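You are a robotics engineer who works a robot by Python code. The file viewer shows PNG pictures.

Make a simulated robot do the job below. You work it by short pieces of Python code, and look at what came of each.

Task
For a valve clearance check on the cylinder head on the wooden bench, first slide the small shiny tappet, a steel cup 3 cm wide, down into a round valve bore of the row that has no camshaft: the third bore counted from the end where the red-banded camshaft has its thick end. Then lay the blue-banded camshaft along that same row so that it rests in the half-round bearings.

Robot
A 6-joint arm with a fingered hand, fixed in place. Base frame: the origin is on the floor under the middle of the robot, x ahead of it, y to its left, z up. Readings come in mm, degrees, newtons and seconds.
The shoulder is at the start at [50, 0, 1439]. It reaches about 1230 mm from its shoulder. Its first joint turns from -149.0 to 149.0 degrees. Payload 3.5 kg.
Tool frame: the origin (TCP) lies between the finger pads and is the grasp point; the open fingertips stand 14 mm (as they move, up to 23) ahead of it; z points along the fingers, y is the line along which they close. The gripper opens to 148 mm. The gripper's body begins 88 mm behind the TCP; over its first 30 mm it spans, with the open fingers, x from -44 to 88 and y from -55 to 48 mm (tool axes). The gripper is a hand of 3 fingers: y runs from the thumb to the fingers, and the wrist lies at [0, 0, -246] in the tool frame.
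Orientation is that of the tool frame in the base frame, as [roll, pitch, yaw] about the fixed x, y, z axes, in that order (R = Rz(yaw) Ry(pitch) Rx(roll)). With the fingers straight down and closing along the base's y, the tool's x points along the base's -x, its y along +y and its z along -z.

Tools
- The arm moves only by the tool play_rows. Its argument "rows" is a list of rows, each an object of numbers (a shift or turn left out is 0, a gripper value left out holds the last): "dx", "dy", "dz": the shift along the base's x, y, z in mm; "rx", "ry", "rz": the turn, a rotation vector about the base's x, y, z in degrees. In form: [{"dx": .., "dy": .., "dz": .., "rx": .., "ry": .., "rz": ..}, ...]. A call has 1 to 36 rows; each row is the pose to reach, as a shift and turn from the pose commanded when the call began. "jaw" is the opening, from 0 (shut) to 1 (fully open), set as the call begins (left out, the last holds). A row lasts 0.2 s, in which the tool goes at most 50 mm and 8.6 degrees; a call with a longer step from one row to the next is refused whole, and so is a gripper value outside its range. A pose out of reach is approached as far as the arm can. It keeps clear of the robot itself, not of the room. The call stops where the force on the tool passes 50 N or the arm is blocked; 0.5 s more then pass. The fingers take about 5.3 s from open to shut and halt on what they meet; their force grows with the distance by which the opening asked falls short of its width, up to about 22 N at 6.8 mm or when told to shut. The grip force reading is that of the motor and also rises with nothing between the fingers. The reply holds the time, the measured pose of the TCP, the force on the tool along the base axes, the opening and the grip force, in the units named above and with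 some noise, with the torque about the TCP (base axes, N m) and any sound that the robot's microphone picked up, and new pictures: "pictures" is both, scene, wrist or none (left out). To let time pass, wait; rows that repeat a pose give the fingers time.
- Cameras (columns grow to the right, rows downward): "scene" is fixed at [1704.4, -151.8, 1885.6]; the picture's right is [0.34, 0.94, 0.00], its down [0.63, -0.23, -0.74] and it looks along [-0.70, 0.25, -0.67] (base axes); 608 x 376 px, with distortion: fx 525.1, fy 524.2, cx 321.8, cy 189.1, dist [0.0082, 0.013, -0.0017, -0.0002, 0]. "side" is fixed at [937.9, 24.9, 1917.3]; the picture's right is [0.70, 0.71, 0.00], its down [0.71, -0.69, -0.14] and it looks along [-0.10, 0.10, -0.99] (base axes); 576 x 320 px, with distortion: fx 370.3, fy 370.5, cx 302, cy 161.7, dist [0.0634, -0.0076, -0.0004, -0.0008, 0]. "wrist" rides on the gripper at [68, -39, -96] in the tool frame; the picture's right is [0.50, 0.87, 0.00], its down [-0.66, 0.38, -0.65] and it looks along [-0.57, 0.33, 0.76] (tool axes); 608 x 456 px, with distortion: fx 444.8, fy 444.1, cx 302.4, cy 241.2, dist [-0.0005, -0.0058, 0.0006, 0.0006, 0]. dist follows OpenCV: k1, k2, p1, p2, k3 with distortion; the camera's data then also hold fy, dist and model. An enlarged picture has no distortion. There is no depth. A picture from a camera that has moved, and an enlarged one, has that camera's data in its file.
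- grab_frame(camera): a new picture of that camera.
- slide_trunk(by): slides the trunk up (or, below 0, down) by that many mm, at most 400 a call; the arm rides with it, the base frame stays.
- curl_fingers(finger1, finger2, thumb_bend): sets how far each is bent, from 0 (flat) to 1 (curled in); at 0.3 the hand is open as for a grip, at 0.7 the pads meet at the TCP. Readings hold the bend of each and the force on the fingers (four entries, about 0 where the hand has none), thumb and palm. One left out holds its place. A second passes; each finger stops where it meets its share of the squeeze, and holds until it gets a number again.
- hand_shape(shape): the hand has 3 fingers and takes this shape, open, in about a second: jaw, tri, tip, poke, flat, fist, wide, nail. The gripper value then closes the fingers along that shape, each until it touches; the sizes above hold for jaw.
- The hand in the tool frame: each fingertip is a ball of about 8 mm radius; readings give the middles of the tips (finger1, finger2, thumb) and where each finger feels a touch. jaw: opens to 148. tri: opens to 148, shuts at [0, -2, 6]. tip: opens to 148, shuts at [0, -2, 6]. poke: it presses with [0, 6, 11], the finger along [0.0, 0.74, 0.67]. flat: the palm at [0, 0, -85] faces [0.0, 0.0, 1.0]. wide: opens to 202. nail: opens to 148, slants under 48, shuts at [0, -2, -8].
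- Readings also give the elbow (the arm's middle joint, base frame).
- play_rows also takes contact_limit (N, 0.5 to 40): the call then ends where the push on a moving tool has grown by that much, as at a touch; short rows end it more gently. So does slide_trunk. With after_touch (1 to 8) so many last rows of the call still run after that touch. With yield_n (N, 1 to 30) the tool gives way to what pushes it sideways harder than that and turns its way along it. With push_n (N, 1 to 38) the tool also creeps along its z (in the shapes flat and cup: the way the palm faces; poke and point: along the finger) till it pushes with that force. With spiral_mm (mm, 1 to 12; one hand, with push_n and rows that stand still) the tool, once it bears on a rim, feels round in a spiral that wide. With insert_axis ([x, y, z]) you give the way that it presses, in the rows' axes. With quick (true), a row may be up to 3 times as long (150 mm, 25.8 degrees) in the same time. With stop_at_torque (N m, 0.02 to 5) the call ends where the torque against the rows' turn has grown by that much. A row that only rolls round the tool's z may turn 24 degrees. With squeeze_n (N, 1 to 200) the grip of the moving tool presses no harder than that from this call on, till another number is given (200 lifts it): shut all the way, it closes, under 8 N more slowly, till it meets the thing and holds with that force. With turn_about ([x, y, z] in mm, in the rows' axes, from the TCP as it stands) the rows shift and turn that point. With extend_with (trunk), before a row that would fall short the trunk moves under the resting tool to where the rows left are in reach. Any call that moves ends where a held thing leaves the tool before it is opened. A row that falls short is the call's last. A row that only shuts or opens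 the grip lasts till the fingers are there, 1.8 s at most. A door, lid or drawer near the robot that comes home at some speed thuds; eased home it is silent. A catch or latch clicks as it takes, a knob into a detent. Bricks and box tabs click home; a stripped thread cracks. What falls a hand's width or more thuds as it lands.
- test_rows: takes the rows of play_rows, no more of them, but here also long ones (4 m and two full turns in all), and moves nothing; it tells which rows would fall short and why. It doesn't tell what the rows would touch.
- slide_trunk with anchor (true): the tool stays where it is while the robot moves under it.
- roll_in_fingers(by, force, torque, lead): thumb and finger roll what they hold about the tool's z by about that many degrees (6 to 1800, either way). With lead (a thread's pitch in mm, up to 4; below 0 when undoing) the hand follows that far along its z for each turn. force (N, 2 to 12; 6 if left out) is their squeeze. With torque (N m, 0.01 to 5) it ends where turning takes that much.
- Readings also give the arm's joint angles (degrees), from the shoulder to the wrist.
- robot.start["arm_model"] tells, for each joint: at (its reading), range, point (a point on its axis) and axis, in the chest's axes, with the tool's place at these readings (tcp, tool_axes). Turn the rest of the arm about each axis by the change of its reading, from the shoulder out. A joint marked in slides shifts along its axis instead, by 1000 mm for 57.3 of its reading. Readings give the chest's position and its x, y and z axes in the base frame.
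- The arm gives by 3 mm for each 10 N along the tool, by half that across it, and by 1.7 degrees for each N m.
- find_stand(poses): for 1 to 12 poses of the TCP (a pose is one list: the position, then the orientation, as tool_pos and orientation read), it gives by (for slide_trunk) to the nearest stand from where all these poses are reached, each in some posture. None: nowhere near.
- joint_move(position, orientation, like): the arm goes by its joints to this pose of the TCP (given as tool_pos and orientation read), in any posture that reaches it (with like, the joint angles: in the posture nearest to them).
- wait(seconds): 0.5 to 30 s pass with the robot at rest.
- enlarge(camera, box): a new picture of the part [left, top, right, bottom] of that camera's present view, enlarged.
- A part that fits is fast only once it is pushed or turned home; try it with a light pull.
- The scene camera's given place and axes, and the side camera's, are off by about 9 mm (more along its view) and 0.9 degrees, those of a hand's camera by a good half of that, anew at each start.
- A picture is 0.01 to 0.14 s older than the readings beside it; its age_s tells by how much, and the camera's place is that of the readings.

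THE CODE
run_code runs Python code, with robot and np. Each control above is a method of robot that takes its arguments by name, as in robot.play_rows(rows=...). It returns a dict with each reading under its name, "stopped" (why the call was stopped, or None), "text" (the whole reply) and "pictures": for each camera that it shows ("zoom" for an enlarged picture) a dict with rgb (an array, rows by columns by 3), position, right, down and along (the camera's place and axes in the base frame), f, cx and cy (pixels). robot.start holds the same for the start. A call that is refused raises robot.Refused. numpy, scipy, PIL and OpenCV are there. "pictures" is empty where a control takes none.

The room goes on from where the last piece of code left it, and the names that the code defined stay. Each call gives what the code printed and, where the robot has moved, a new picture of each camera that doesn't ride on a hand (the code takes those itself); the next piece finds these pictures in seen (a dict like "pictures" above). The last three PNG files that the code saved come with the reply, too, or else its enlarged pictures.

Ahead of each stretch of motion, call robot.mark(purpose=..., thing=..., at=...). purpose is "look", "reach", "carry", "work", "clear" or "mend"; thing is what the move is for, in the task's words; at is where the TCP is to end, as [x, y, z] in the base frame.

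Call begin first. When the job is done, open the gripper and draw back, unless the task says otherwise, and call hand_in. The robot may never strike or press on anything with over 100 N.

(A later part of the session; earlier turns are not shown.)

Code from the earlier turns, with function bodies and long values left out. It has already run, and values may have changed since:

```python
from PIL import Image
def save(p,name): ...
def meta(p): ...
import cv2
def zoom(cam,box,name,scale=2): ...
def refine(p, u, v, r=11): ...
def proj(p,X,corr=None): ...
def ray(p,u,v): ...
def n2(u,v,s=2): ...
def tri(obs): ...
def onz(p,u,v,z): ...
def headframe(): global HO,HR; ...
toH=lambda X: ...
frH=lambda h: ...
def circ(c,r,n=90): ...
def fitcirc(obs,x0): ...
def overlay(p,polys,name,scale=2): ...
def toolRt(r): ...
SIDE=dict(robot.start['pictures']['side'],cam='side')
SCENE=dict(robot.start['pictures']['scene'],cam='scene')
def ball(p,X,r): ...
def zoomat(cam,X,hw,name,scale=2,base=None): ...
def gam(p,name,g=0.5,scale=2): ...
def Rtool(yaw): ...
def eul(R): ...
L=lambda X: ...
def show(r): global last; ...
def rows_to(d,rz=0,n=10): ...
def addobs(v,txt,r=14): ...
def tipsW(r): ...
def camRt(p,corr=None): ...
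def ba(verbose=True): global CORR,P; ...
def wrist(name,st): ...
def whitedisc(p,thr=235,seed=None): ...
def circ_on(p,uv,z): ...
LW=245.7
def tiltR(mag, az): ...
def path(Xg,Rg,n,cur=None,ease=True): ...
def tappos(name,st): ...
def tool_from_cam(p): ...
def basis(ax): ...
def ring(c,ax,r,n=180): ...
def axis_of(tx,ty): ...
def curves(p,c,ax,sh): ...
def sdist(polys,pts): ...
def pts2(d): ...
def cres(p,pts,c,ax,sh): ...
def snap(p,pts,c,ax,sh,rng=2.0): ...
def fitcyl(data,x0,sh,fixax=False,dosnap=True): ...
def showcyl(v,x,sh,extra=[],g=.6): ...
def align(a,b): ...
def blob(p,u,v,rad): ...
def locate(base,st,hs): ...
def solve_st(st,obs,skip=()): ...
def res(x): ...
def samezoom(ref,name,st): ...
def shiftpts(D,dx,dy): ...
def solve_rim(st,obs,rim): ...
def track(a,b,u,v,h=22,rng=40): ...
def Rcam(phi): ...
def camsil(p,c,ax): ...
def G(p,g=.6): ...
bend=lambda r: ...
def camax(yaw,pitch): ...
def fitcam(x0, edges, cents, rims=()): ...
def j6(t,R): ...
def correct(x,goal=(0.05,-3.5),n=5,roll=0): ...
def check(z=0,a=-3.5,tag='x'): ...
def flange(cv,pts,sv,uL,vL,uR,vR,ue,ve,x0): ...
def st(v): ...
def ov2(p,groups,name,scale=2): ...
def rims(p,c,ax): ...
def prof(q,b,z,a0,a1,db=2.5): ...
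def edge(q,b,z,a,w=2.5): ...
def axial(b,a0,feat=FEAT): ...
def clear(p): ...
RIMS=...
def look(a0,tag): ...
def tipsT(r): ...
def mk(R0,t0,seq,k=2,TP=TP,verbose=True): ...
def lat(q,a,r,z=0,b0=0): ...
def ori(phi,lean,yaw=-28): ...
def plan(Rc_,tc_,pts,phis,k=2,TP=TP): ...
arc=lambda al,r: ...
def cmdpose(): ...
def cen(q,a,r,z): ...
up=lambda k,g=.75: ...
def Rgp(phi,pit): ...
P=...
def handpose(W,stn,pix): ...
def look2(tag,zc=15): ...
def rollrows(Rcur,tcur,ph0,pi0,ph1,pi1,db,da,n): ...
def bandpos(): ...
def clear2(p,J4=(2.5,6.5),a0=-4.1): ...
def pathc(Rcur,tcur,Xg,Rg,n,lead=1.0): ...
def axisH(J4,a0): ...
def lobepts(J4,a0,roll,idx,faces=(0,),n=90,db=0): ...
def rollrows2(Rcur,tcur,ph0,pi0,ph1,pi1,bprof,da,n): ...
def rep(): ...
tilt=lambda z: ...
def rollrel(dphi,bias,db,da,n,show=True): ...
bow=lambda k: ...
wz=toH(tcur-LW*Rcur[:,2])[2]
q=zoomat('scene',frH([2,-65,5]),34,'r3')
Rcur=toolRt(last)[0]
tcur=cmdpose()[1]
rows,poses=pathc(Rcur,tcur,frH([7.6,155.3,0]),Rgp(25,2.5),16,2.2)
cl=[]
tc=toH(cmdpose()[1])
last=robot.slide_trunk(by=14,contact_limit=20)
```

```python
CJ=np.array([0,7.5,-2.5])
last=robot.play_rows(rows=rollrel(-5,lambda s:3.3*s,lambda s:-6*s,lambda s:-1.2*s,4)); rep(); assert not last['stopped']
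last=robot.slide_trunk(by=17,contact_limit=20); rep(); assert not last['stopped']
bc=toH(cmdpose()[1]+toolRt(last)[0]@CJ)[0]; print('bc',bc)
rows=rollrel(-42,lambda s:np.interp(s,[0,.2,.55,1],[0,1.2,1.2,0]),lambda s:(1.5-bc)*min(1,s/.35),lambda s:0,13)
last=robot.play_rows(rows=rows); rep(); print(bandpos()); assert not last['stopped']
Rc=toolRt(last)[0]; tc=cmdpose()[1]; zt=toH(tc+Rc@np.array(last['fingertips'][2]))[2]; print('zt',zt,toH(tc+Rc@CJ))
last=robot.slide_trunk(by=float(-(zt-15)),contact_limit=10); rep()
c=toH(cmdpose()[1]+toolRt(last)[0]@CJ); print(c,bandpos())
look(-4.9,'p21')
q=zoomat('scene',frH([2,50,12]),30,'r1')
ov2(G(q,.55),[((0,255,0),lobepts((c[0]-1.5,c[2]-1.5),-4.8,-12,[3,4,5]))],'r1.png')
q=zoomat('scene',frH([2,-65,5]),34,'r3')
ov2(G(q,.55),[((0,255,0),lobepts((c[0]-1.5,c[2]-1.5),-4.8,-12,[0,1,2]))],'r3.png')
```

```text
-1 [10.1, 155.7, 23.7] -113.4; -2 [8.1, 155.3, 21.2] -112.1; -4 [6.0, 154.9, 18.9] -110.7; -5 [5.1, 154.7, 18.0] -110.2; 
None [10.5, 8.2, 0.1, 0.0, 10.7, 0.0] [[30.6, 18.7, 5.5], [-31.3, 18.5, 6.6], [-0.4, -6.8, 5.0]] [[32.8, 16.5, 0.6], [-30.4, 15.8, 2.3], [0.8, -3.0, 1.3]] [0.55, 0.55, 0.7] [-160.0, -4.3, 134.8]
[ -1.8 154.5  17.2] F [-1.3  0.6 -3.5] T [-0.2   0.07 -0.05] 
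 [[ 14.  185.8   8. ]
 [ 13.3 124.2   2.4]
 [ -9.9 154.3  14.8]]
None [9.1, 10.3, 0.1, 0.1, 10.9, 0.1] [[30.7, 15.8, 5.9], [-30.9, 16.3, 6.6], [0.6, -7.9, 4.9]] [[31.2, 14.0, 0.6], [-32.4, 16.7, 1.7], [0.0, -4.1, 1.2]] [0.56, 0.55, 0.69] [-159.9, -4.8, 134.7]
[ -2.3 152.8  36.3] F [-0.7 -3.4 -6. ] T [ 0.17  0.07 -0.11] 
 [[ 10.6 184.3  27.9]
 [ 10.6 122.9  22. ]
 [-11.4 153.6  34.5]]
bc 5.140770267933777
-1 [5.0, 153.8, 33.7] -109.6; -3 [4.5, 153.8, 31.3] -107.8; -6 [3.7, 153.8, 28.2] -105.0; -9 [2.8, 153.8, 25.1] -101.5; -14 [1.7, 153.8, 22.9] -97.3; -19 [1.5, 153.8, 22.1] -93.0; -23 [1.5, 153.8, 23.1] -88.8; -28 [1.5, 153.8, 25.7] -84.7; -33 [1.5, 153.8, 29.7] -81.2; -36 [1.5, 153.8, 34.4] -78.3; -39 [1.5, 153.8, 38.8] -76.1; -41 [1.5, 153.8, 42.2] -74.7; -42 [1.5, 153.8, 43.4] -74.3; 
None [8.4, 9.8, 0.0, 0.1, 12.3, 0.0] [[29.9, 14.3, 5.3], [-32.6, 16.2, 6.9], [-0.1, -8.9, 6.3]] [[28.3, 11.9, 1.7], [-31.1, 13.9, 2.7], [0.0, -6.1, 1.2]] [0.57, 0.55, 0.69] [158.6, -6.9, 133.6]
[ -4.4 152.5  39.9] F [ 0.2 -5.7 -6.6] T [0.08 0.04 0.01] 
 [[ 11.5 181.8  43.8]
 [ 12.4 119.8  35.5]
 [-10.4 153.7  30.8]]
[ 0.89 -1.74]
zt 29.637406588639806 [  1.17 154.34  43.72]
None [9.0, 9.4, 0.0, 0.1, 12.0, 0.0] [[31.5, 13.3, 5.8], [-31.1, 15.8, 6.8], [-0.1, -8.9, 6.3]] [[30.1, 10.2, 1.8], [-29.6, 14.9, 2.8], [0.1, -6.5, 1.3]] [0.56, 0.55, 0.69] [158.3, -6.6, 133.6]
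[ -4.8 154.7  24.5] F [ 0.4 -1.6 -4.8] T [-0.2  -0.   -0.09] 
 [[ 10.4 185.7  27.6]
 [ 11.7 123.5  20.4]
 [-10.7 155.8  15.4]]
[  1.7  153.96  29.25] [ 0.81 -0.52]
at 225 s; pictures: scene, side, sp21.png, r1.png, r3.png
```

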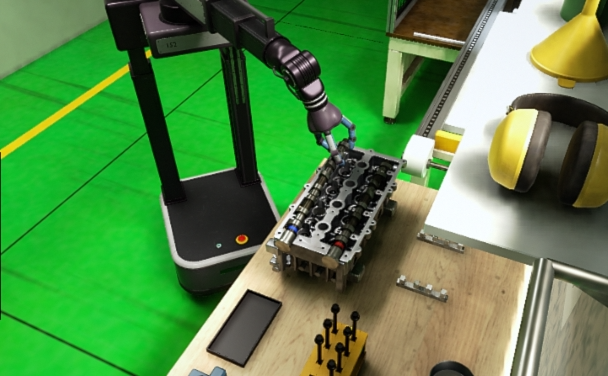

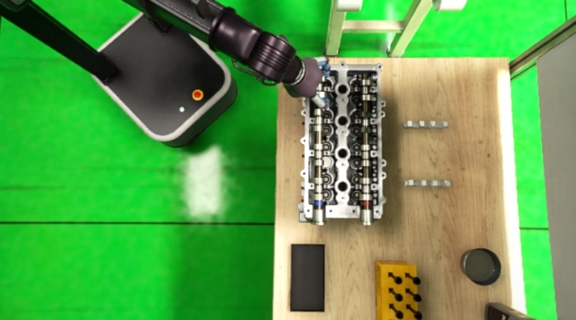

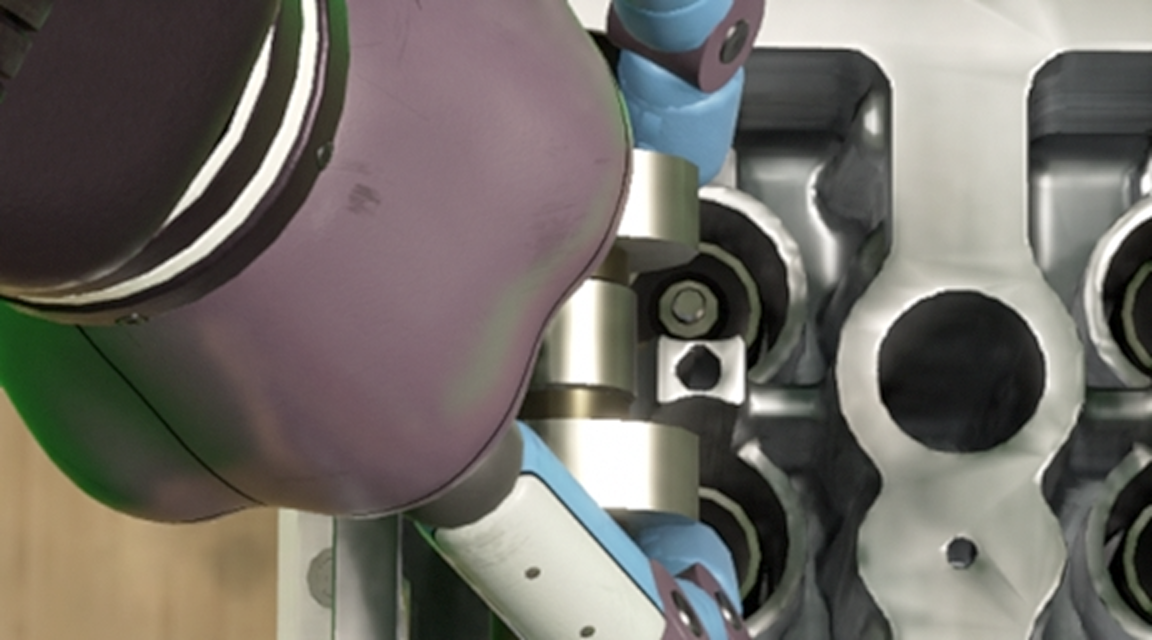

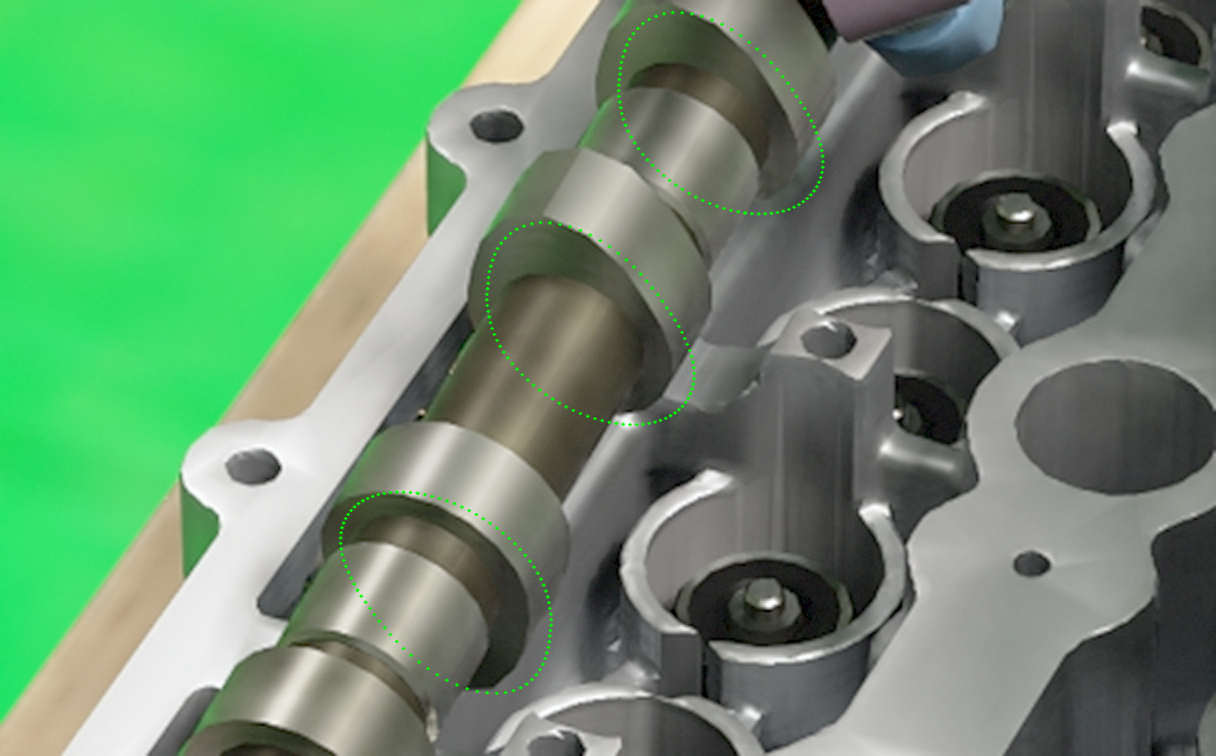

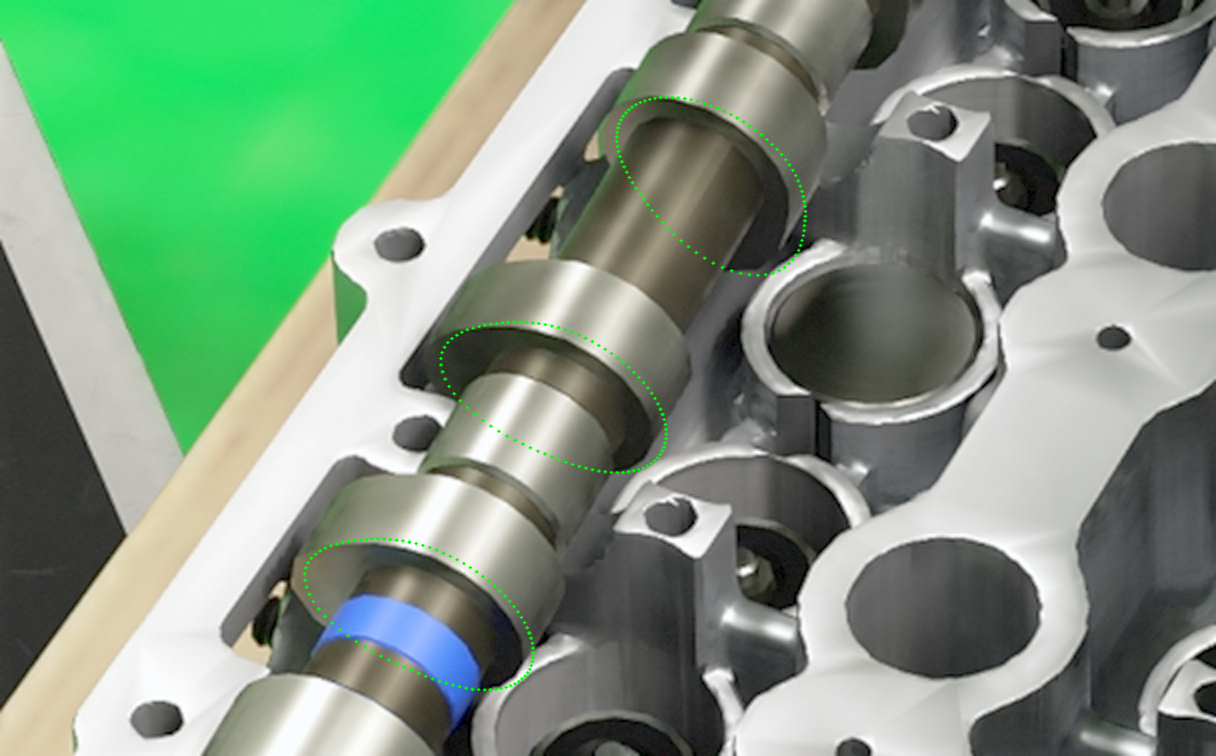

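```python
robot.mark(purpose='clear',thing='blue-banded camshaft',at=[float(x) for x in last['tool_pos']])
last=robot.curl_fingers(finger1=bend(47),finger2=bend(47),thumb_bend=bend(19.5)); rep(); print(last['text'].splitlines()[-1])
print(bandpos()); look(-5.1,'p22')
```

```text
None [0.0, 0.1, 0.0, 0.0, 1.8, 0.1] [[43.4, 24.2, 5.6], [-43.4, 24.1, 6.3], [-0.2, -19.0, 6.6]] [None, None, [-4.9, -20.9, 15.1]] [0.48, 0.48, 0.64] [158.4, -6.9, 133.7]
[ -4.4 156.5  23.9] F [-0.1 -0.5 -1. ] T [-0.03  0.06  0.  ] 
 [[ 21.1 198.6  32.8]
 [ 19.4 112.6  21.7]
 [-19.6 158.3  10.8]]
chest axes: [[1.0, 0.0, 0.0002], [0.0, 1.0, 0.0], [-0.0002, 0.0, 1.0]]
[1.94 1.46]
at 227 s; pictures: scene, side, wp22.png, cp22.png, sp22.png
```

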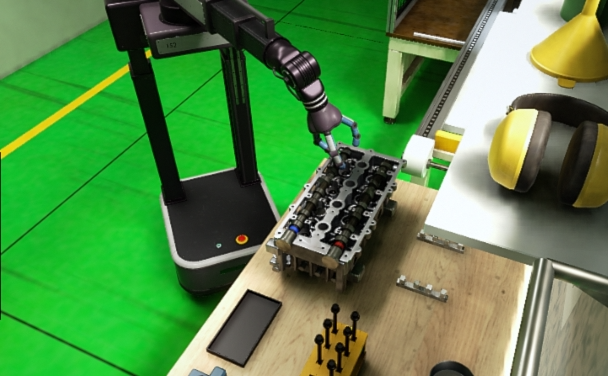

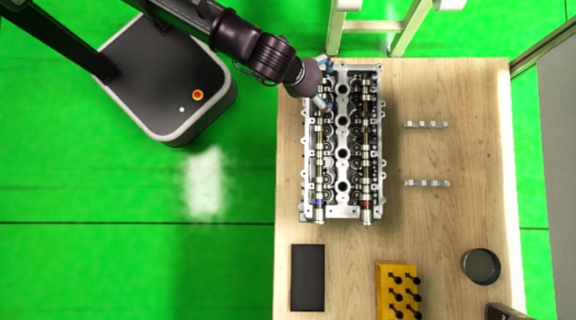

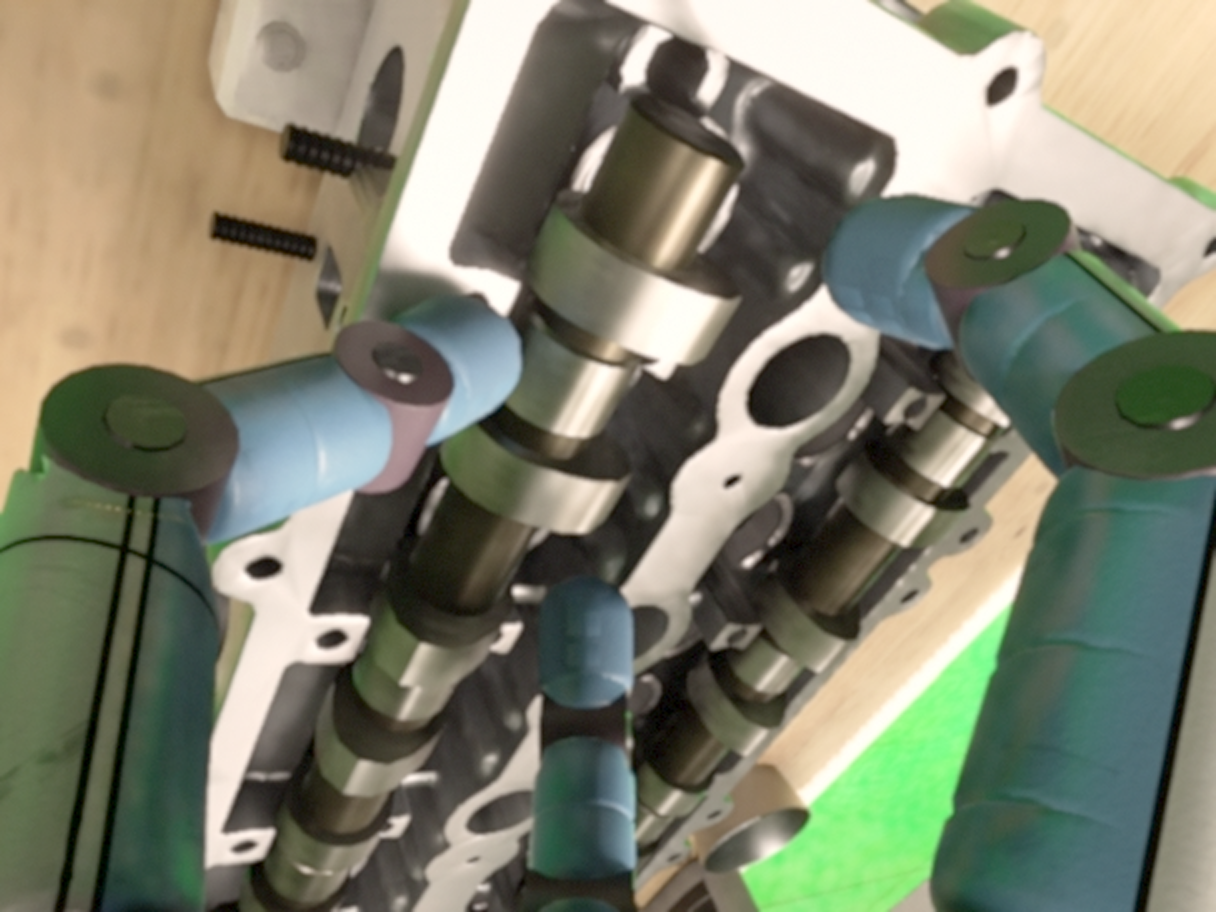

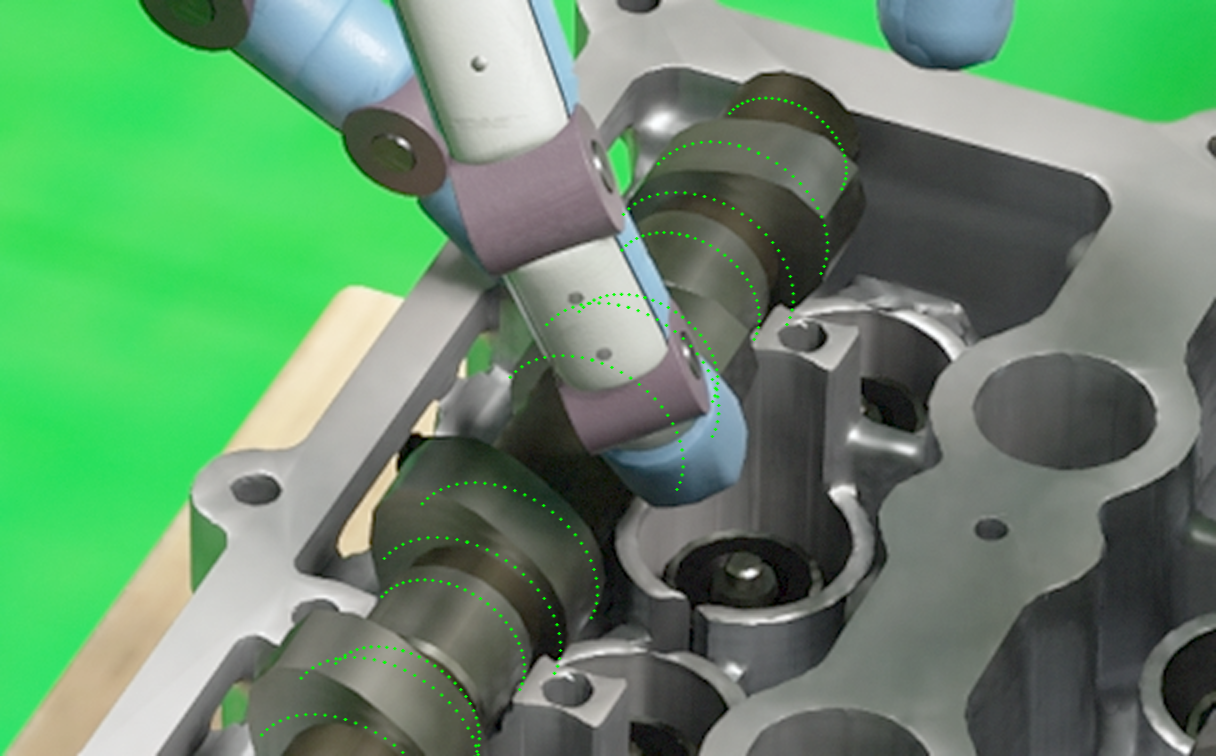

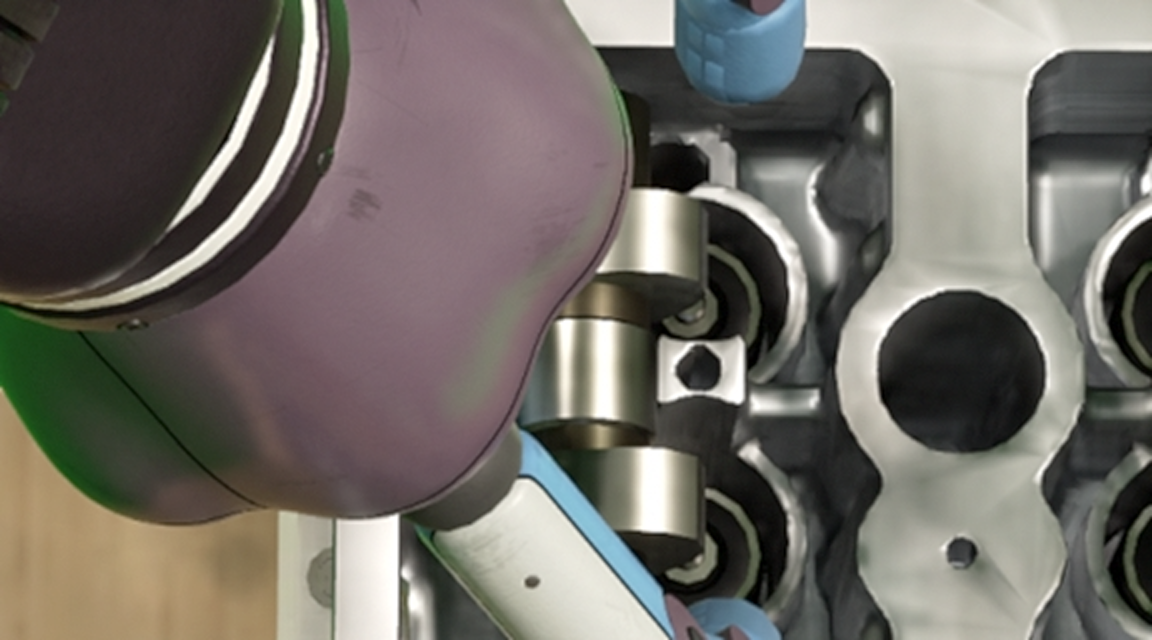

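```python
cS=frH([0.,-4.5,-0.8]); cR=frH([111.6,-6.1,-.8])
q=zoomat('scene',frH([0,-125,0]),34,'r1'); ov2(G(q,.55),[((0,255,0),rims(q,cS,HR[:,1])+[ring(cS-163.4*HR[:,1],HR[:,1],19.0)]),((255,0,0),lobepts((0,-.8),-4.5,-25,[0,1]))],'r1.png')
q=zoomat('scene',frH([111,-125,0]),34,'r2'); ov2(G(q,.55),[((0,255,0),rims(q,cR,HR[:,1])+[ring(cR-163.4*HR[:,1],HR[:,1],19.0)])],'r2.png')
q=zoomat('scene',frH([0,20,0]),34,'r3'); ov2(G(q,.55),[((0,255,0),rims(q,cS,HR[:,1])),((255,0,0),lobepts((0,-.8),-4.5,-25,[1,2,3,4,5]))],'r3.png')
print(RIMS)
```

```text
[(-163.4, 18.7), (-129.4, 15.3), (-87.2, 10.9), (-72.6, 10.9), (-25.3, 13.5), (-13.1, 13.5), (-7.3, 10.9), (7.3, 10.9), (13.1, 13.5), (25.3, 13.5), (54.6, 13.5), (66.8, 13.5), (72.6, 10.9), (87.2, 10.9), (93, 13.5), (105.2, 13.5), (134.1, 13.5), (146.3, 13.5), (152.1, 10.9), (166.7, 10.9), (172.5, 13.5), (184.7, 13.5), (201.5, 9.4)]
at 227 s; pictures: r1.png, r2.png, r3.png
```

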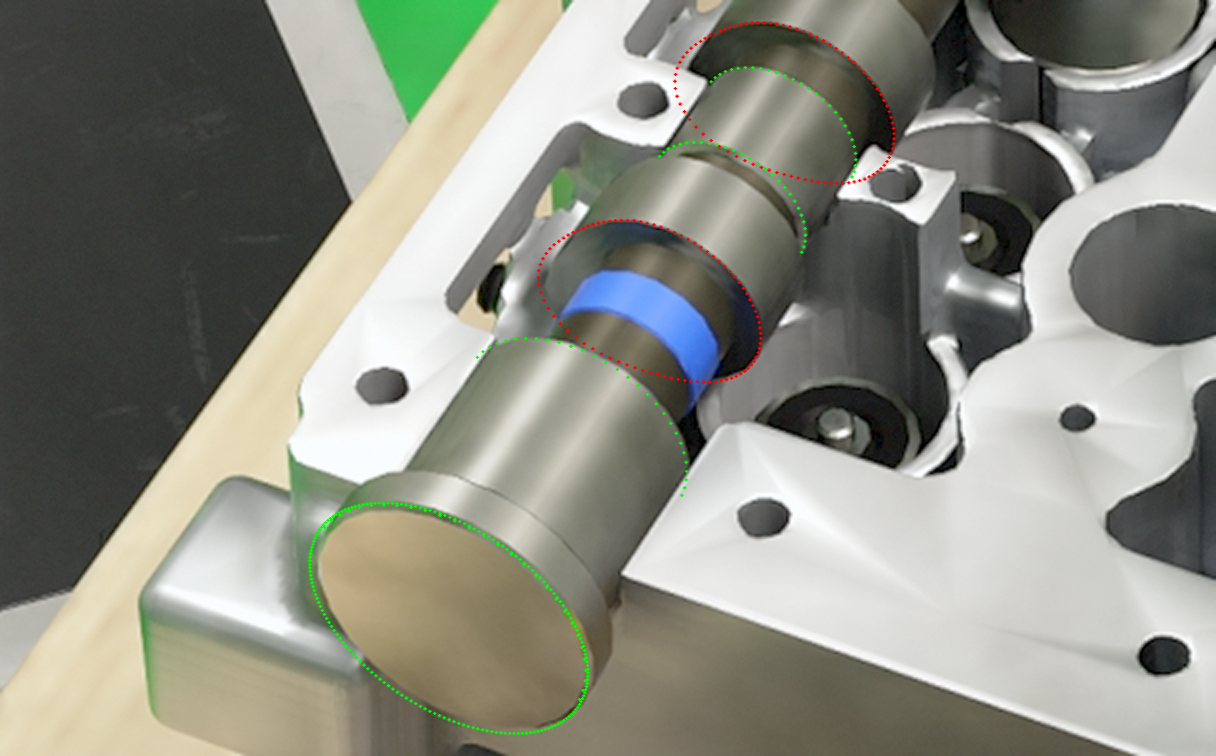

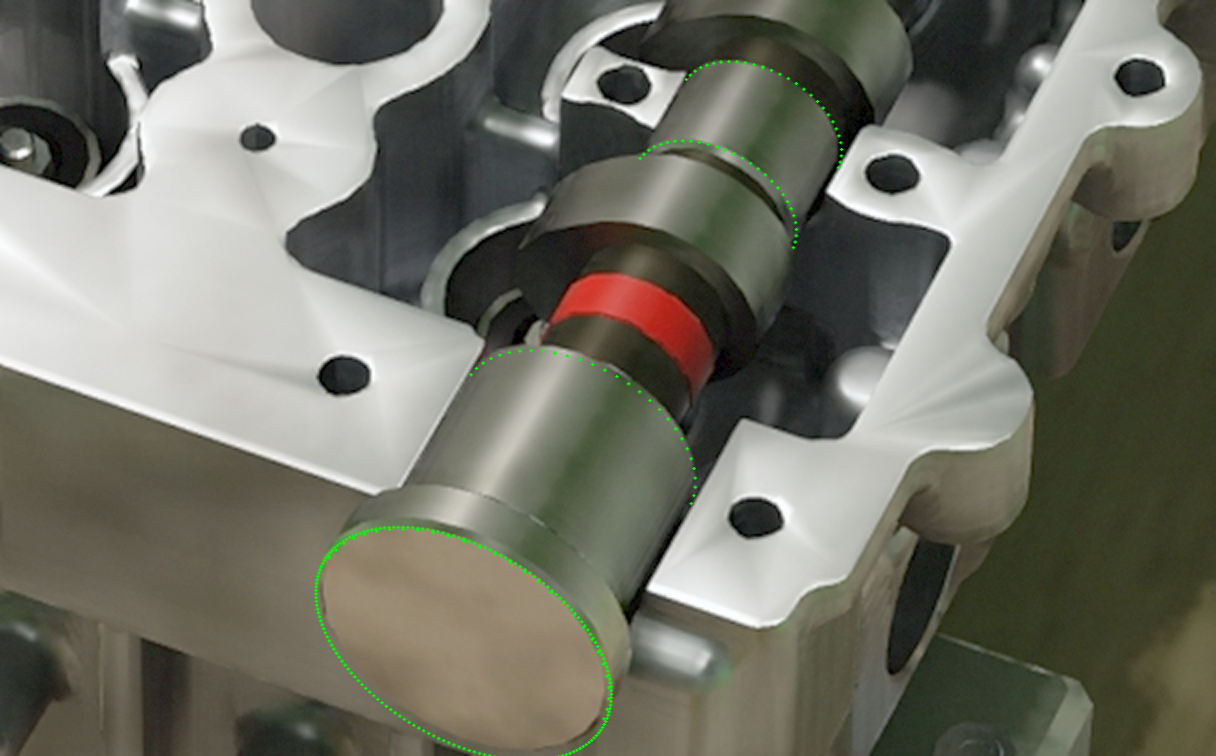

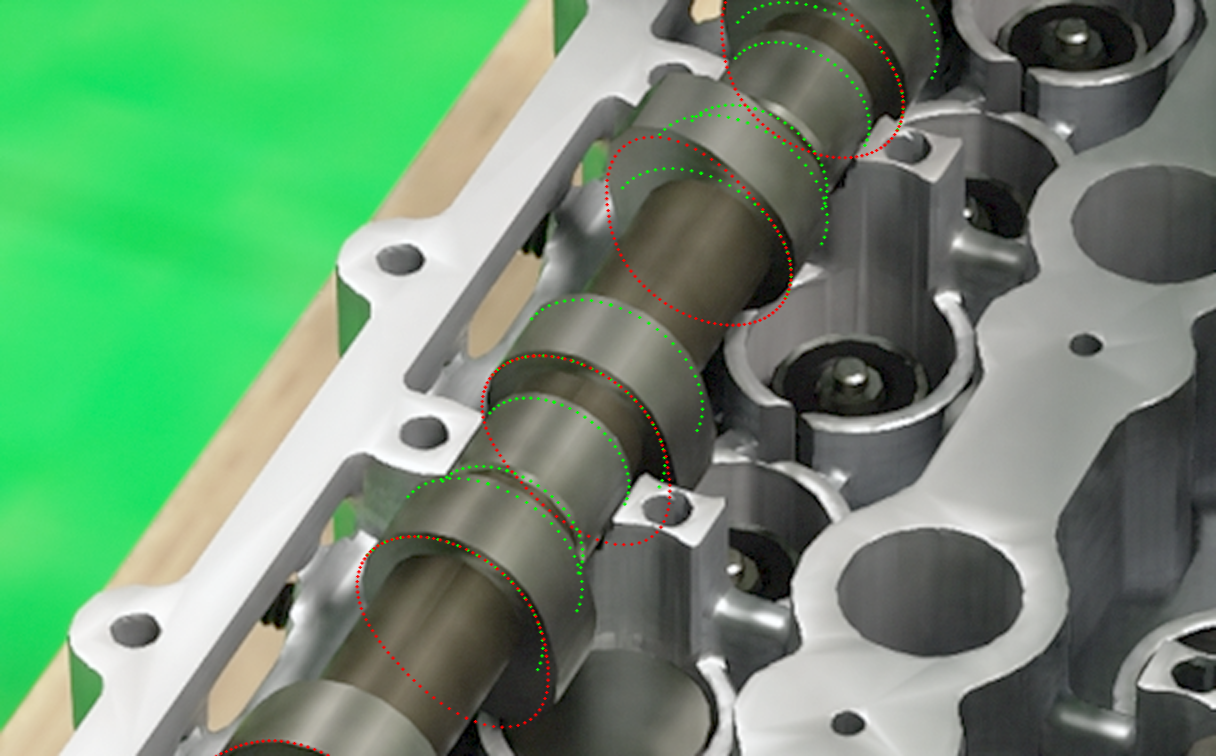

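```python
print({k:np.round(toH(v),1).tolist() if np.linalg.norm(v)>500 else np.round(v,1).tolist() for k,v in P.items()})
PW=[np.array(v) if np.linalg.norm(v)>500 else frH(v) for v in P.values()]
q=zoomat('scene',frH([111,135,5]),32,'r2'); ov2(G(q,.5),[((0,255,0),rims(q,cR,HR[:,1])),((255,0,0),[np.array(PW)])],'r2.png')
q=zoomat('scene',frH([0,135,5]),32,'r1'); ov2(G(q,.5),[((0,255,0),rims(q,cS,HR[:,1])),((255,0,0),[np.array(PW)])],'r1.png')
q=zoomat('side',frH([55,30,5]),46,'r3'); gam(q,'r3.png',.8)
```

```text
{'o4': [-17.8, 159.5, 0.0], 'i4': [17.8, 159.5, 0.0], 'o3': [-17.9, 79.5, 0.0], 'r3': [55.9, 132.4, 0.0], 'e': [56.0, 222.3, 0.0], 'w3': [-36.0, 99.9, 0.0], 'c': [147.7, 217.2, 0.0], 'rw': [153.7, 123.6, 0.0], 'sp': [55.8, 159.9, 0.0], 'rw2': [151.5, 97.8, 0.0]}
at 227 s; pictures: r2.png, r1.png, r3.png
```

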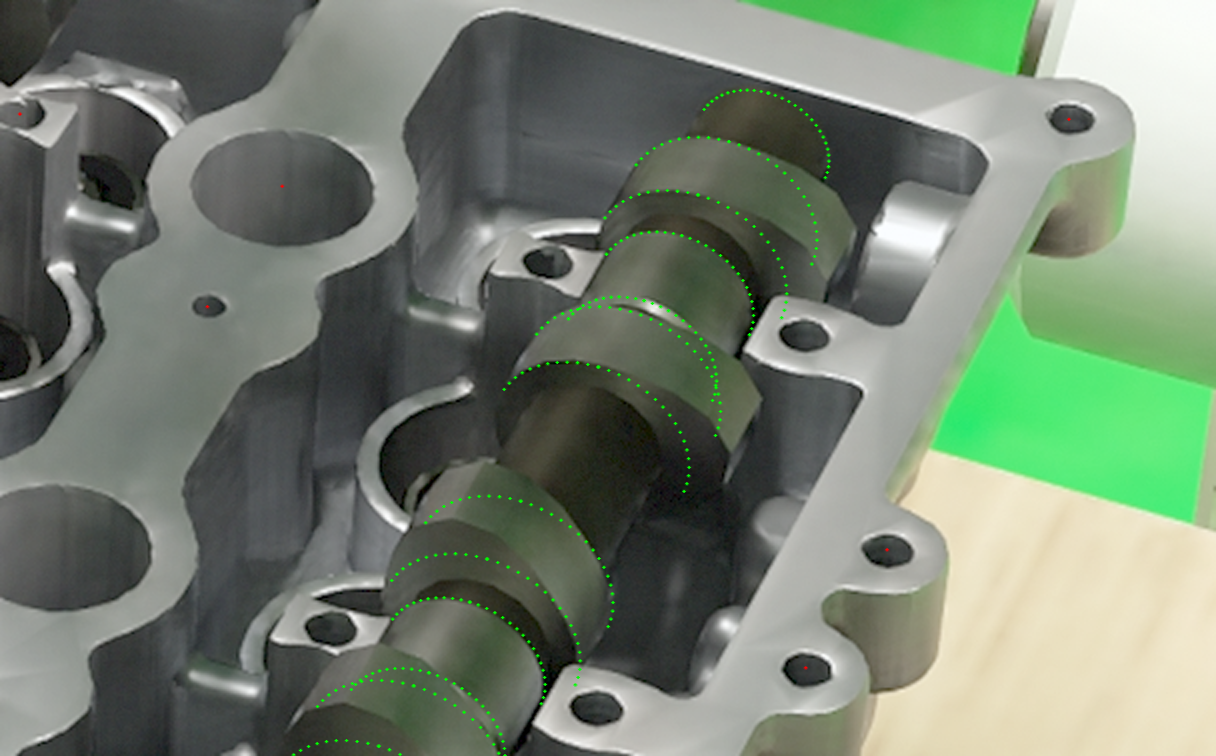

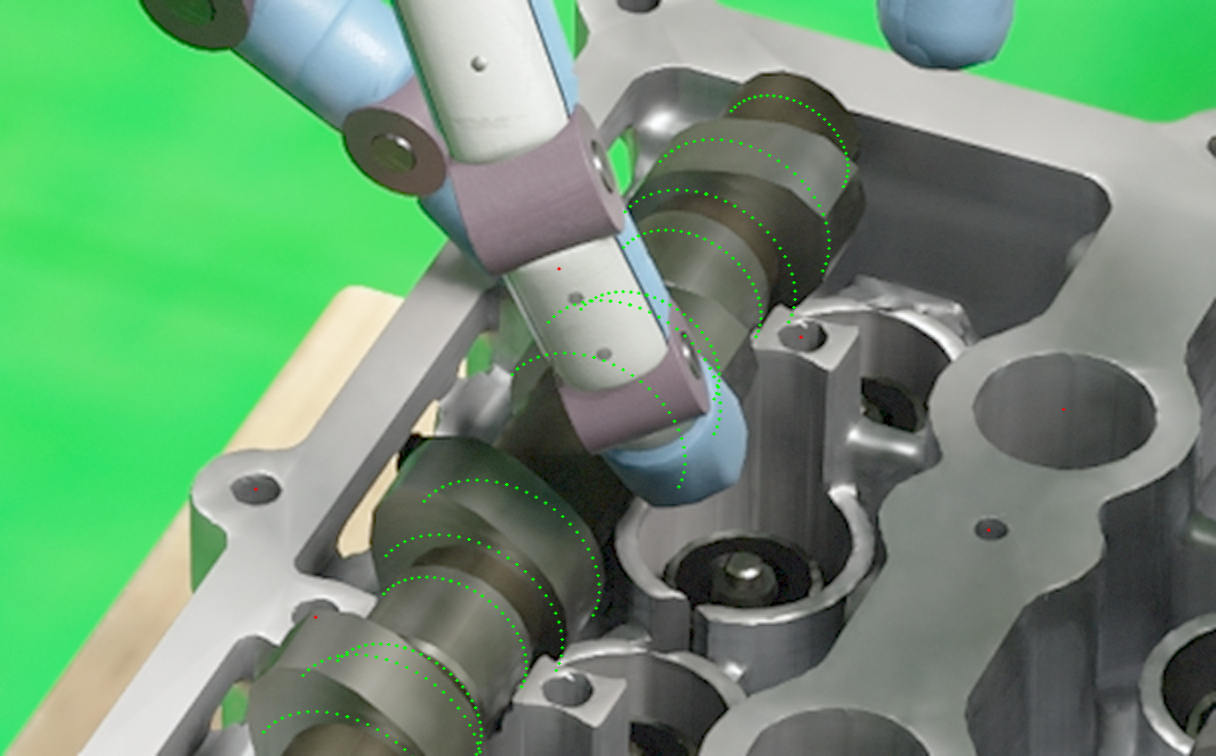

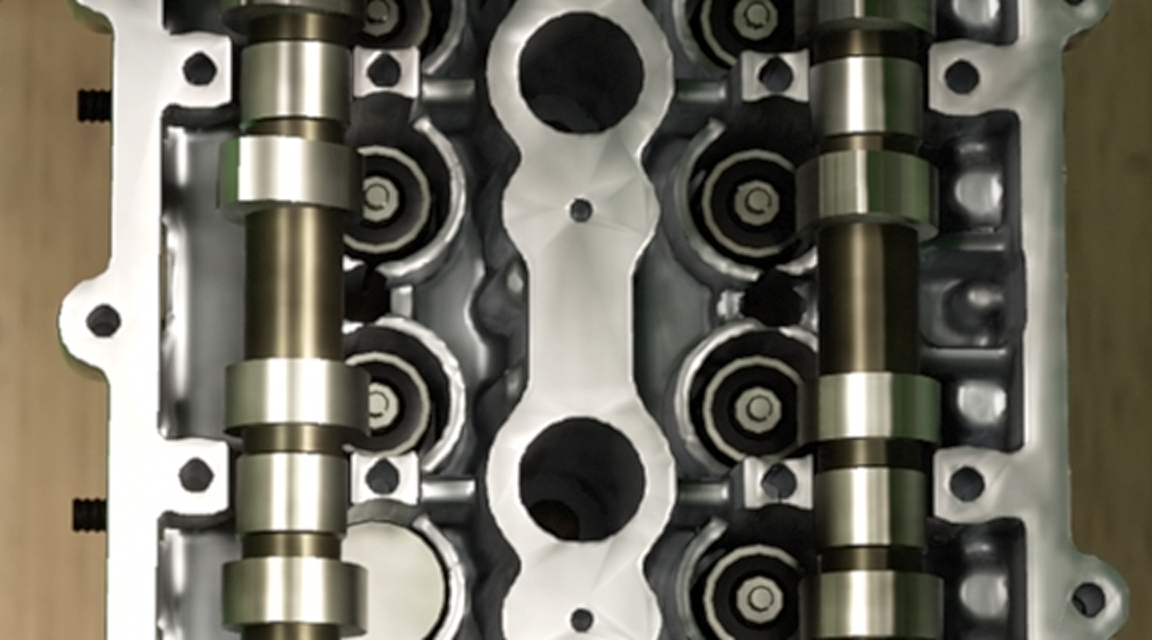

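```python
p=np.array(last['tool_pos'])+[0,0,140]
robot.mark(purpose='clear',thing='blue-banded camshaft',at=[float(x) for x in p])
last=robot.slide_trunk(by=140); rep(); print(last['text'])
print(bandpos())
q=zoomat('scene',frH([0,135,5]),32,'f1'); ov2(G(q,.5),[((0,255,0),rims(q,cS,HR[:,1]))],'f1.png')
q=zoomat('scene',frH([50,10,0]),125,'f2'); gam(q,'f2.png',.6)
q=zoomat('side',frH([50,160,0]),50,'f3'); gam(q,'f3.png',.8)
```

```text
None [0.0, 0.0, 0.0, 0.0, 0.0, 0.0] [[42.0, 24.1, 6.0], [-42.2, 23.9, 6.1], [-0.2, -21.1, 5.8]] None [0.48, 0.48, 0.63] [158.4, -6.9, 133.7]
[ -4.  156.3 162.8] F [-0.5 -0.1  0.7] T [ 0.01 -0.04  0.  ] 
 [[ 21.5 197.  171.1]
 [ 19.6 113.5 160.8]
 [-21.4 158.  149.7]]
time: 228.6
tool_pos: [745.2, 259.1, 1196.9]
orientation: [158.4, -6.9, 133.7]
force: [-0.3, -0.4, 0.7]
ft_torque: [0.04, -0.02, 0.0]
grip_width: 46.6
grasp_force: 0.0
shape: fingers
bend: [0.48, 0.48, 0.63]
finger forces: [0.0, 0.0, 0.0, 0.0, 0.0, 0.0]
fingertips: [[42.0, 24.1, 6.0], [-42.2, 23.9, 6.1], [-0.2, -21.1, 5.8]]
joint angles: [-15.2, 0.0, 6.7, 6.7, 16.5, -74.3, -29.5]
elbow: [603.2, 148.1, 1423.8]
trunk travel left (down, up): [-939.0, 31.0]
chest position: [0.7, -0.7, 1424.1]
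chest axes: [[1.0, 0.0, 0.0], [0.0, 1.0, -0.0001], [0.0, 0.0001, 1.0]]
[1.94 1.46]
at 229 s; pictures: scene, side, f1.png, f2.png, f3.png
```

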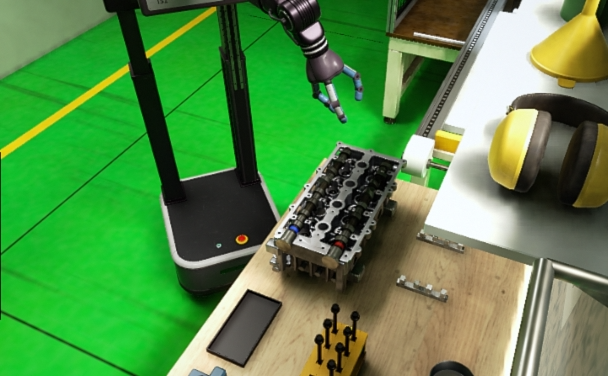

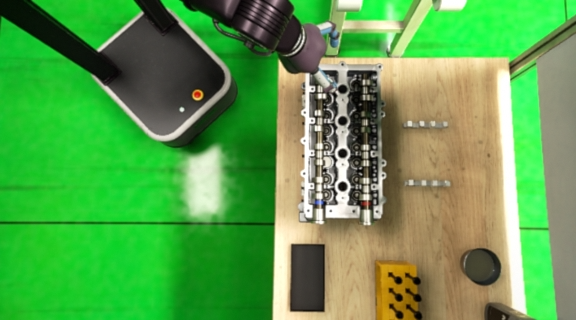

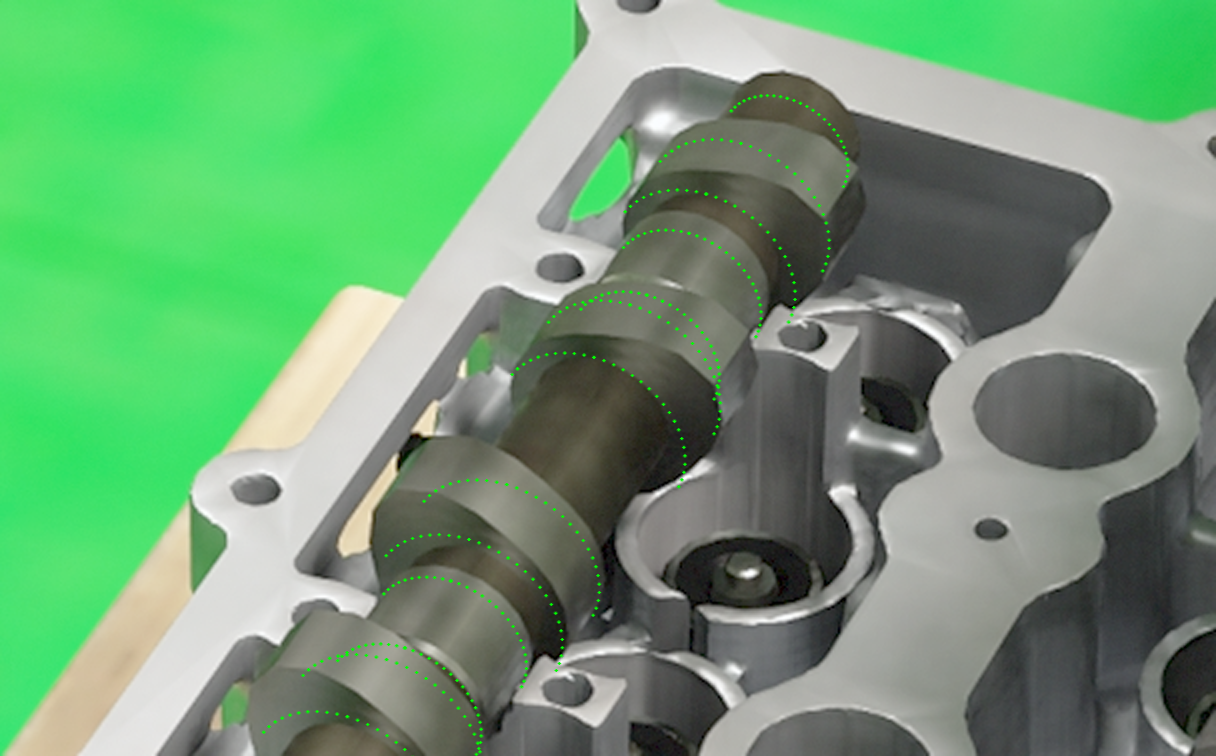

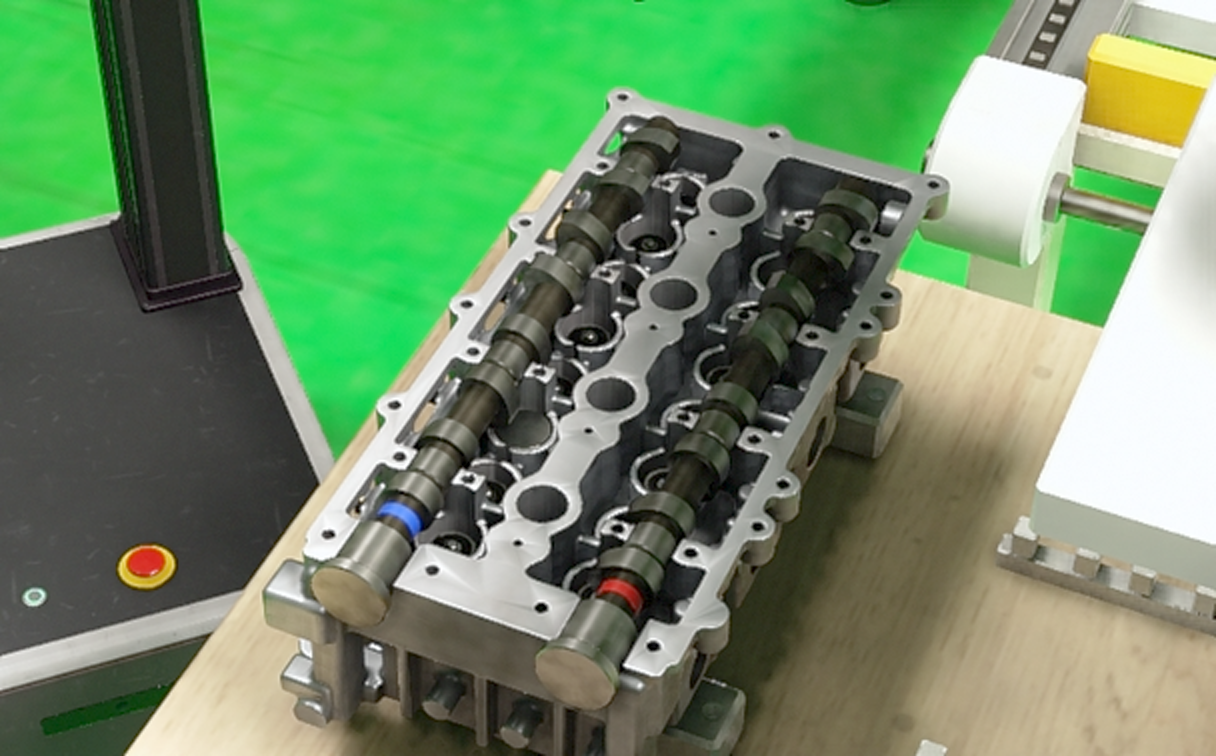

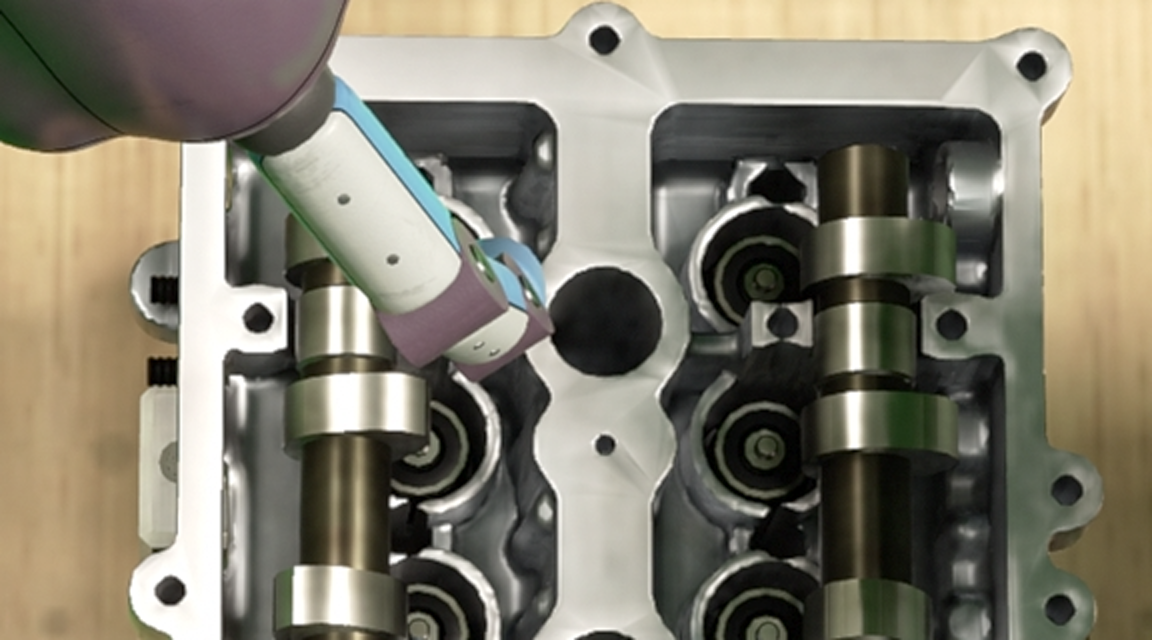

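```python
S0=robot.start['pictures']; print(S0.keys())
ims=[]
for c,b0 in (('scene',S0.get('scene',SCENE)),('side',S0.get('side',SIDE))):
    n=robot.grab_frame(camera=c)['pictures'][c]['rgb']; im=np.hstack([b0['rgb'],n]); ims.append(cv2.resize(im,(1400,int(im.shape[0]*1400/im.shape[1]))))
Image.fromarray(np.vstack(ims)).save('g1.png')
q=zoomat('side',frH([50,-70,0]),70,'g2'); gam(q,'g2.png',.8)
```

```text
dict_keys(['scene', 'wrist', 'side'])
at 229 s; pictures: g1.png, g2.png
```

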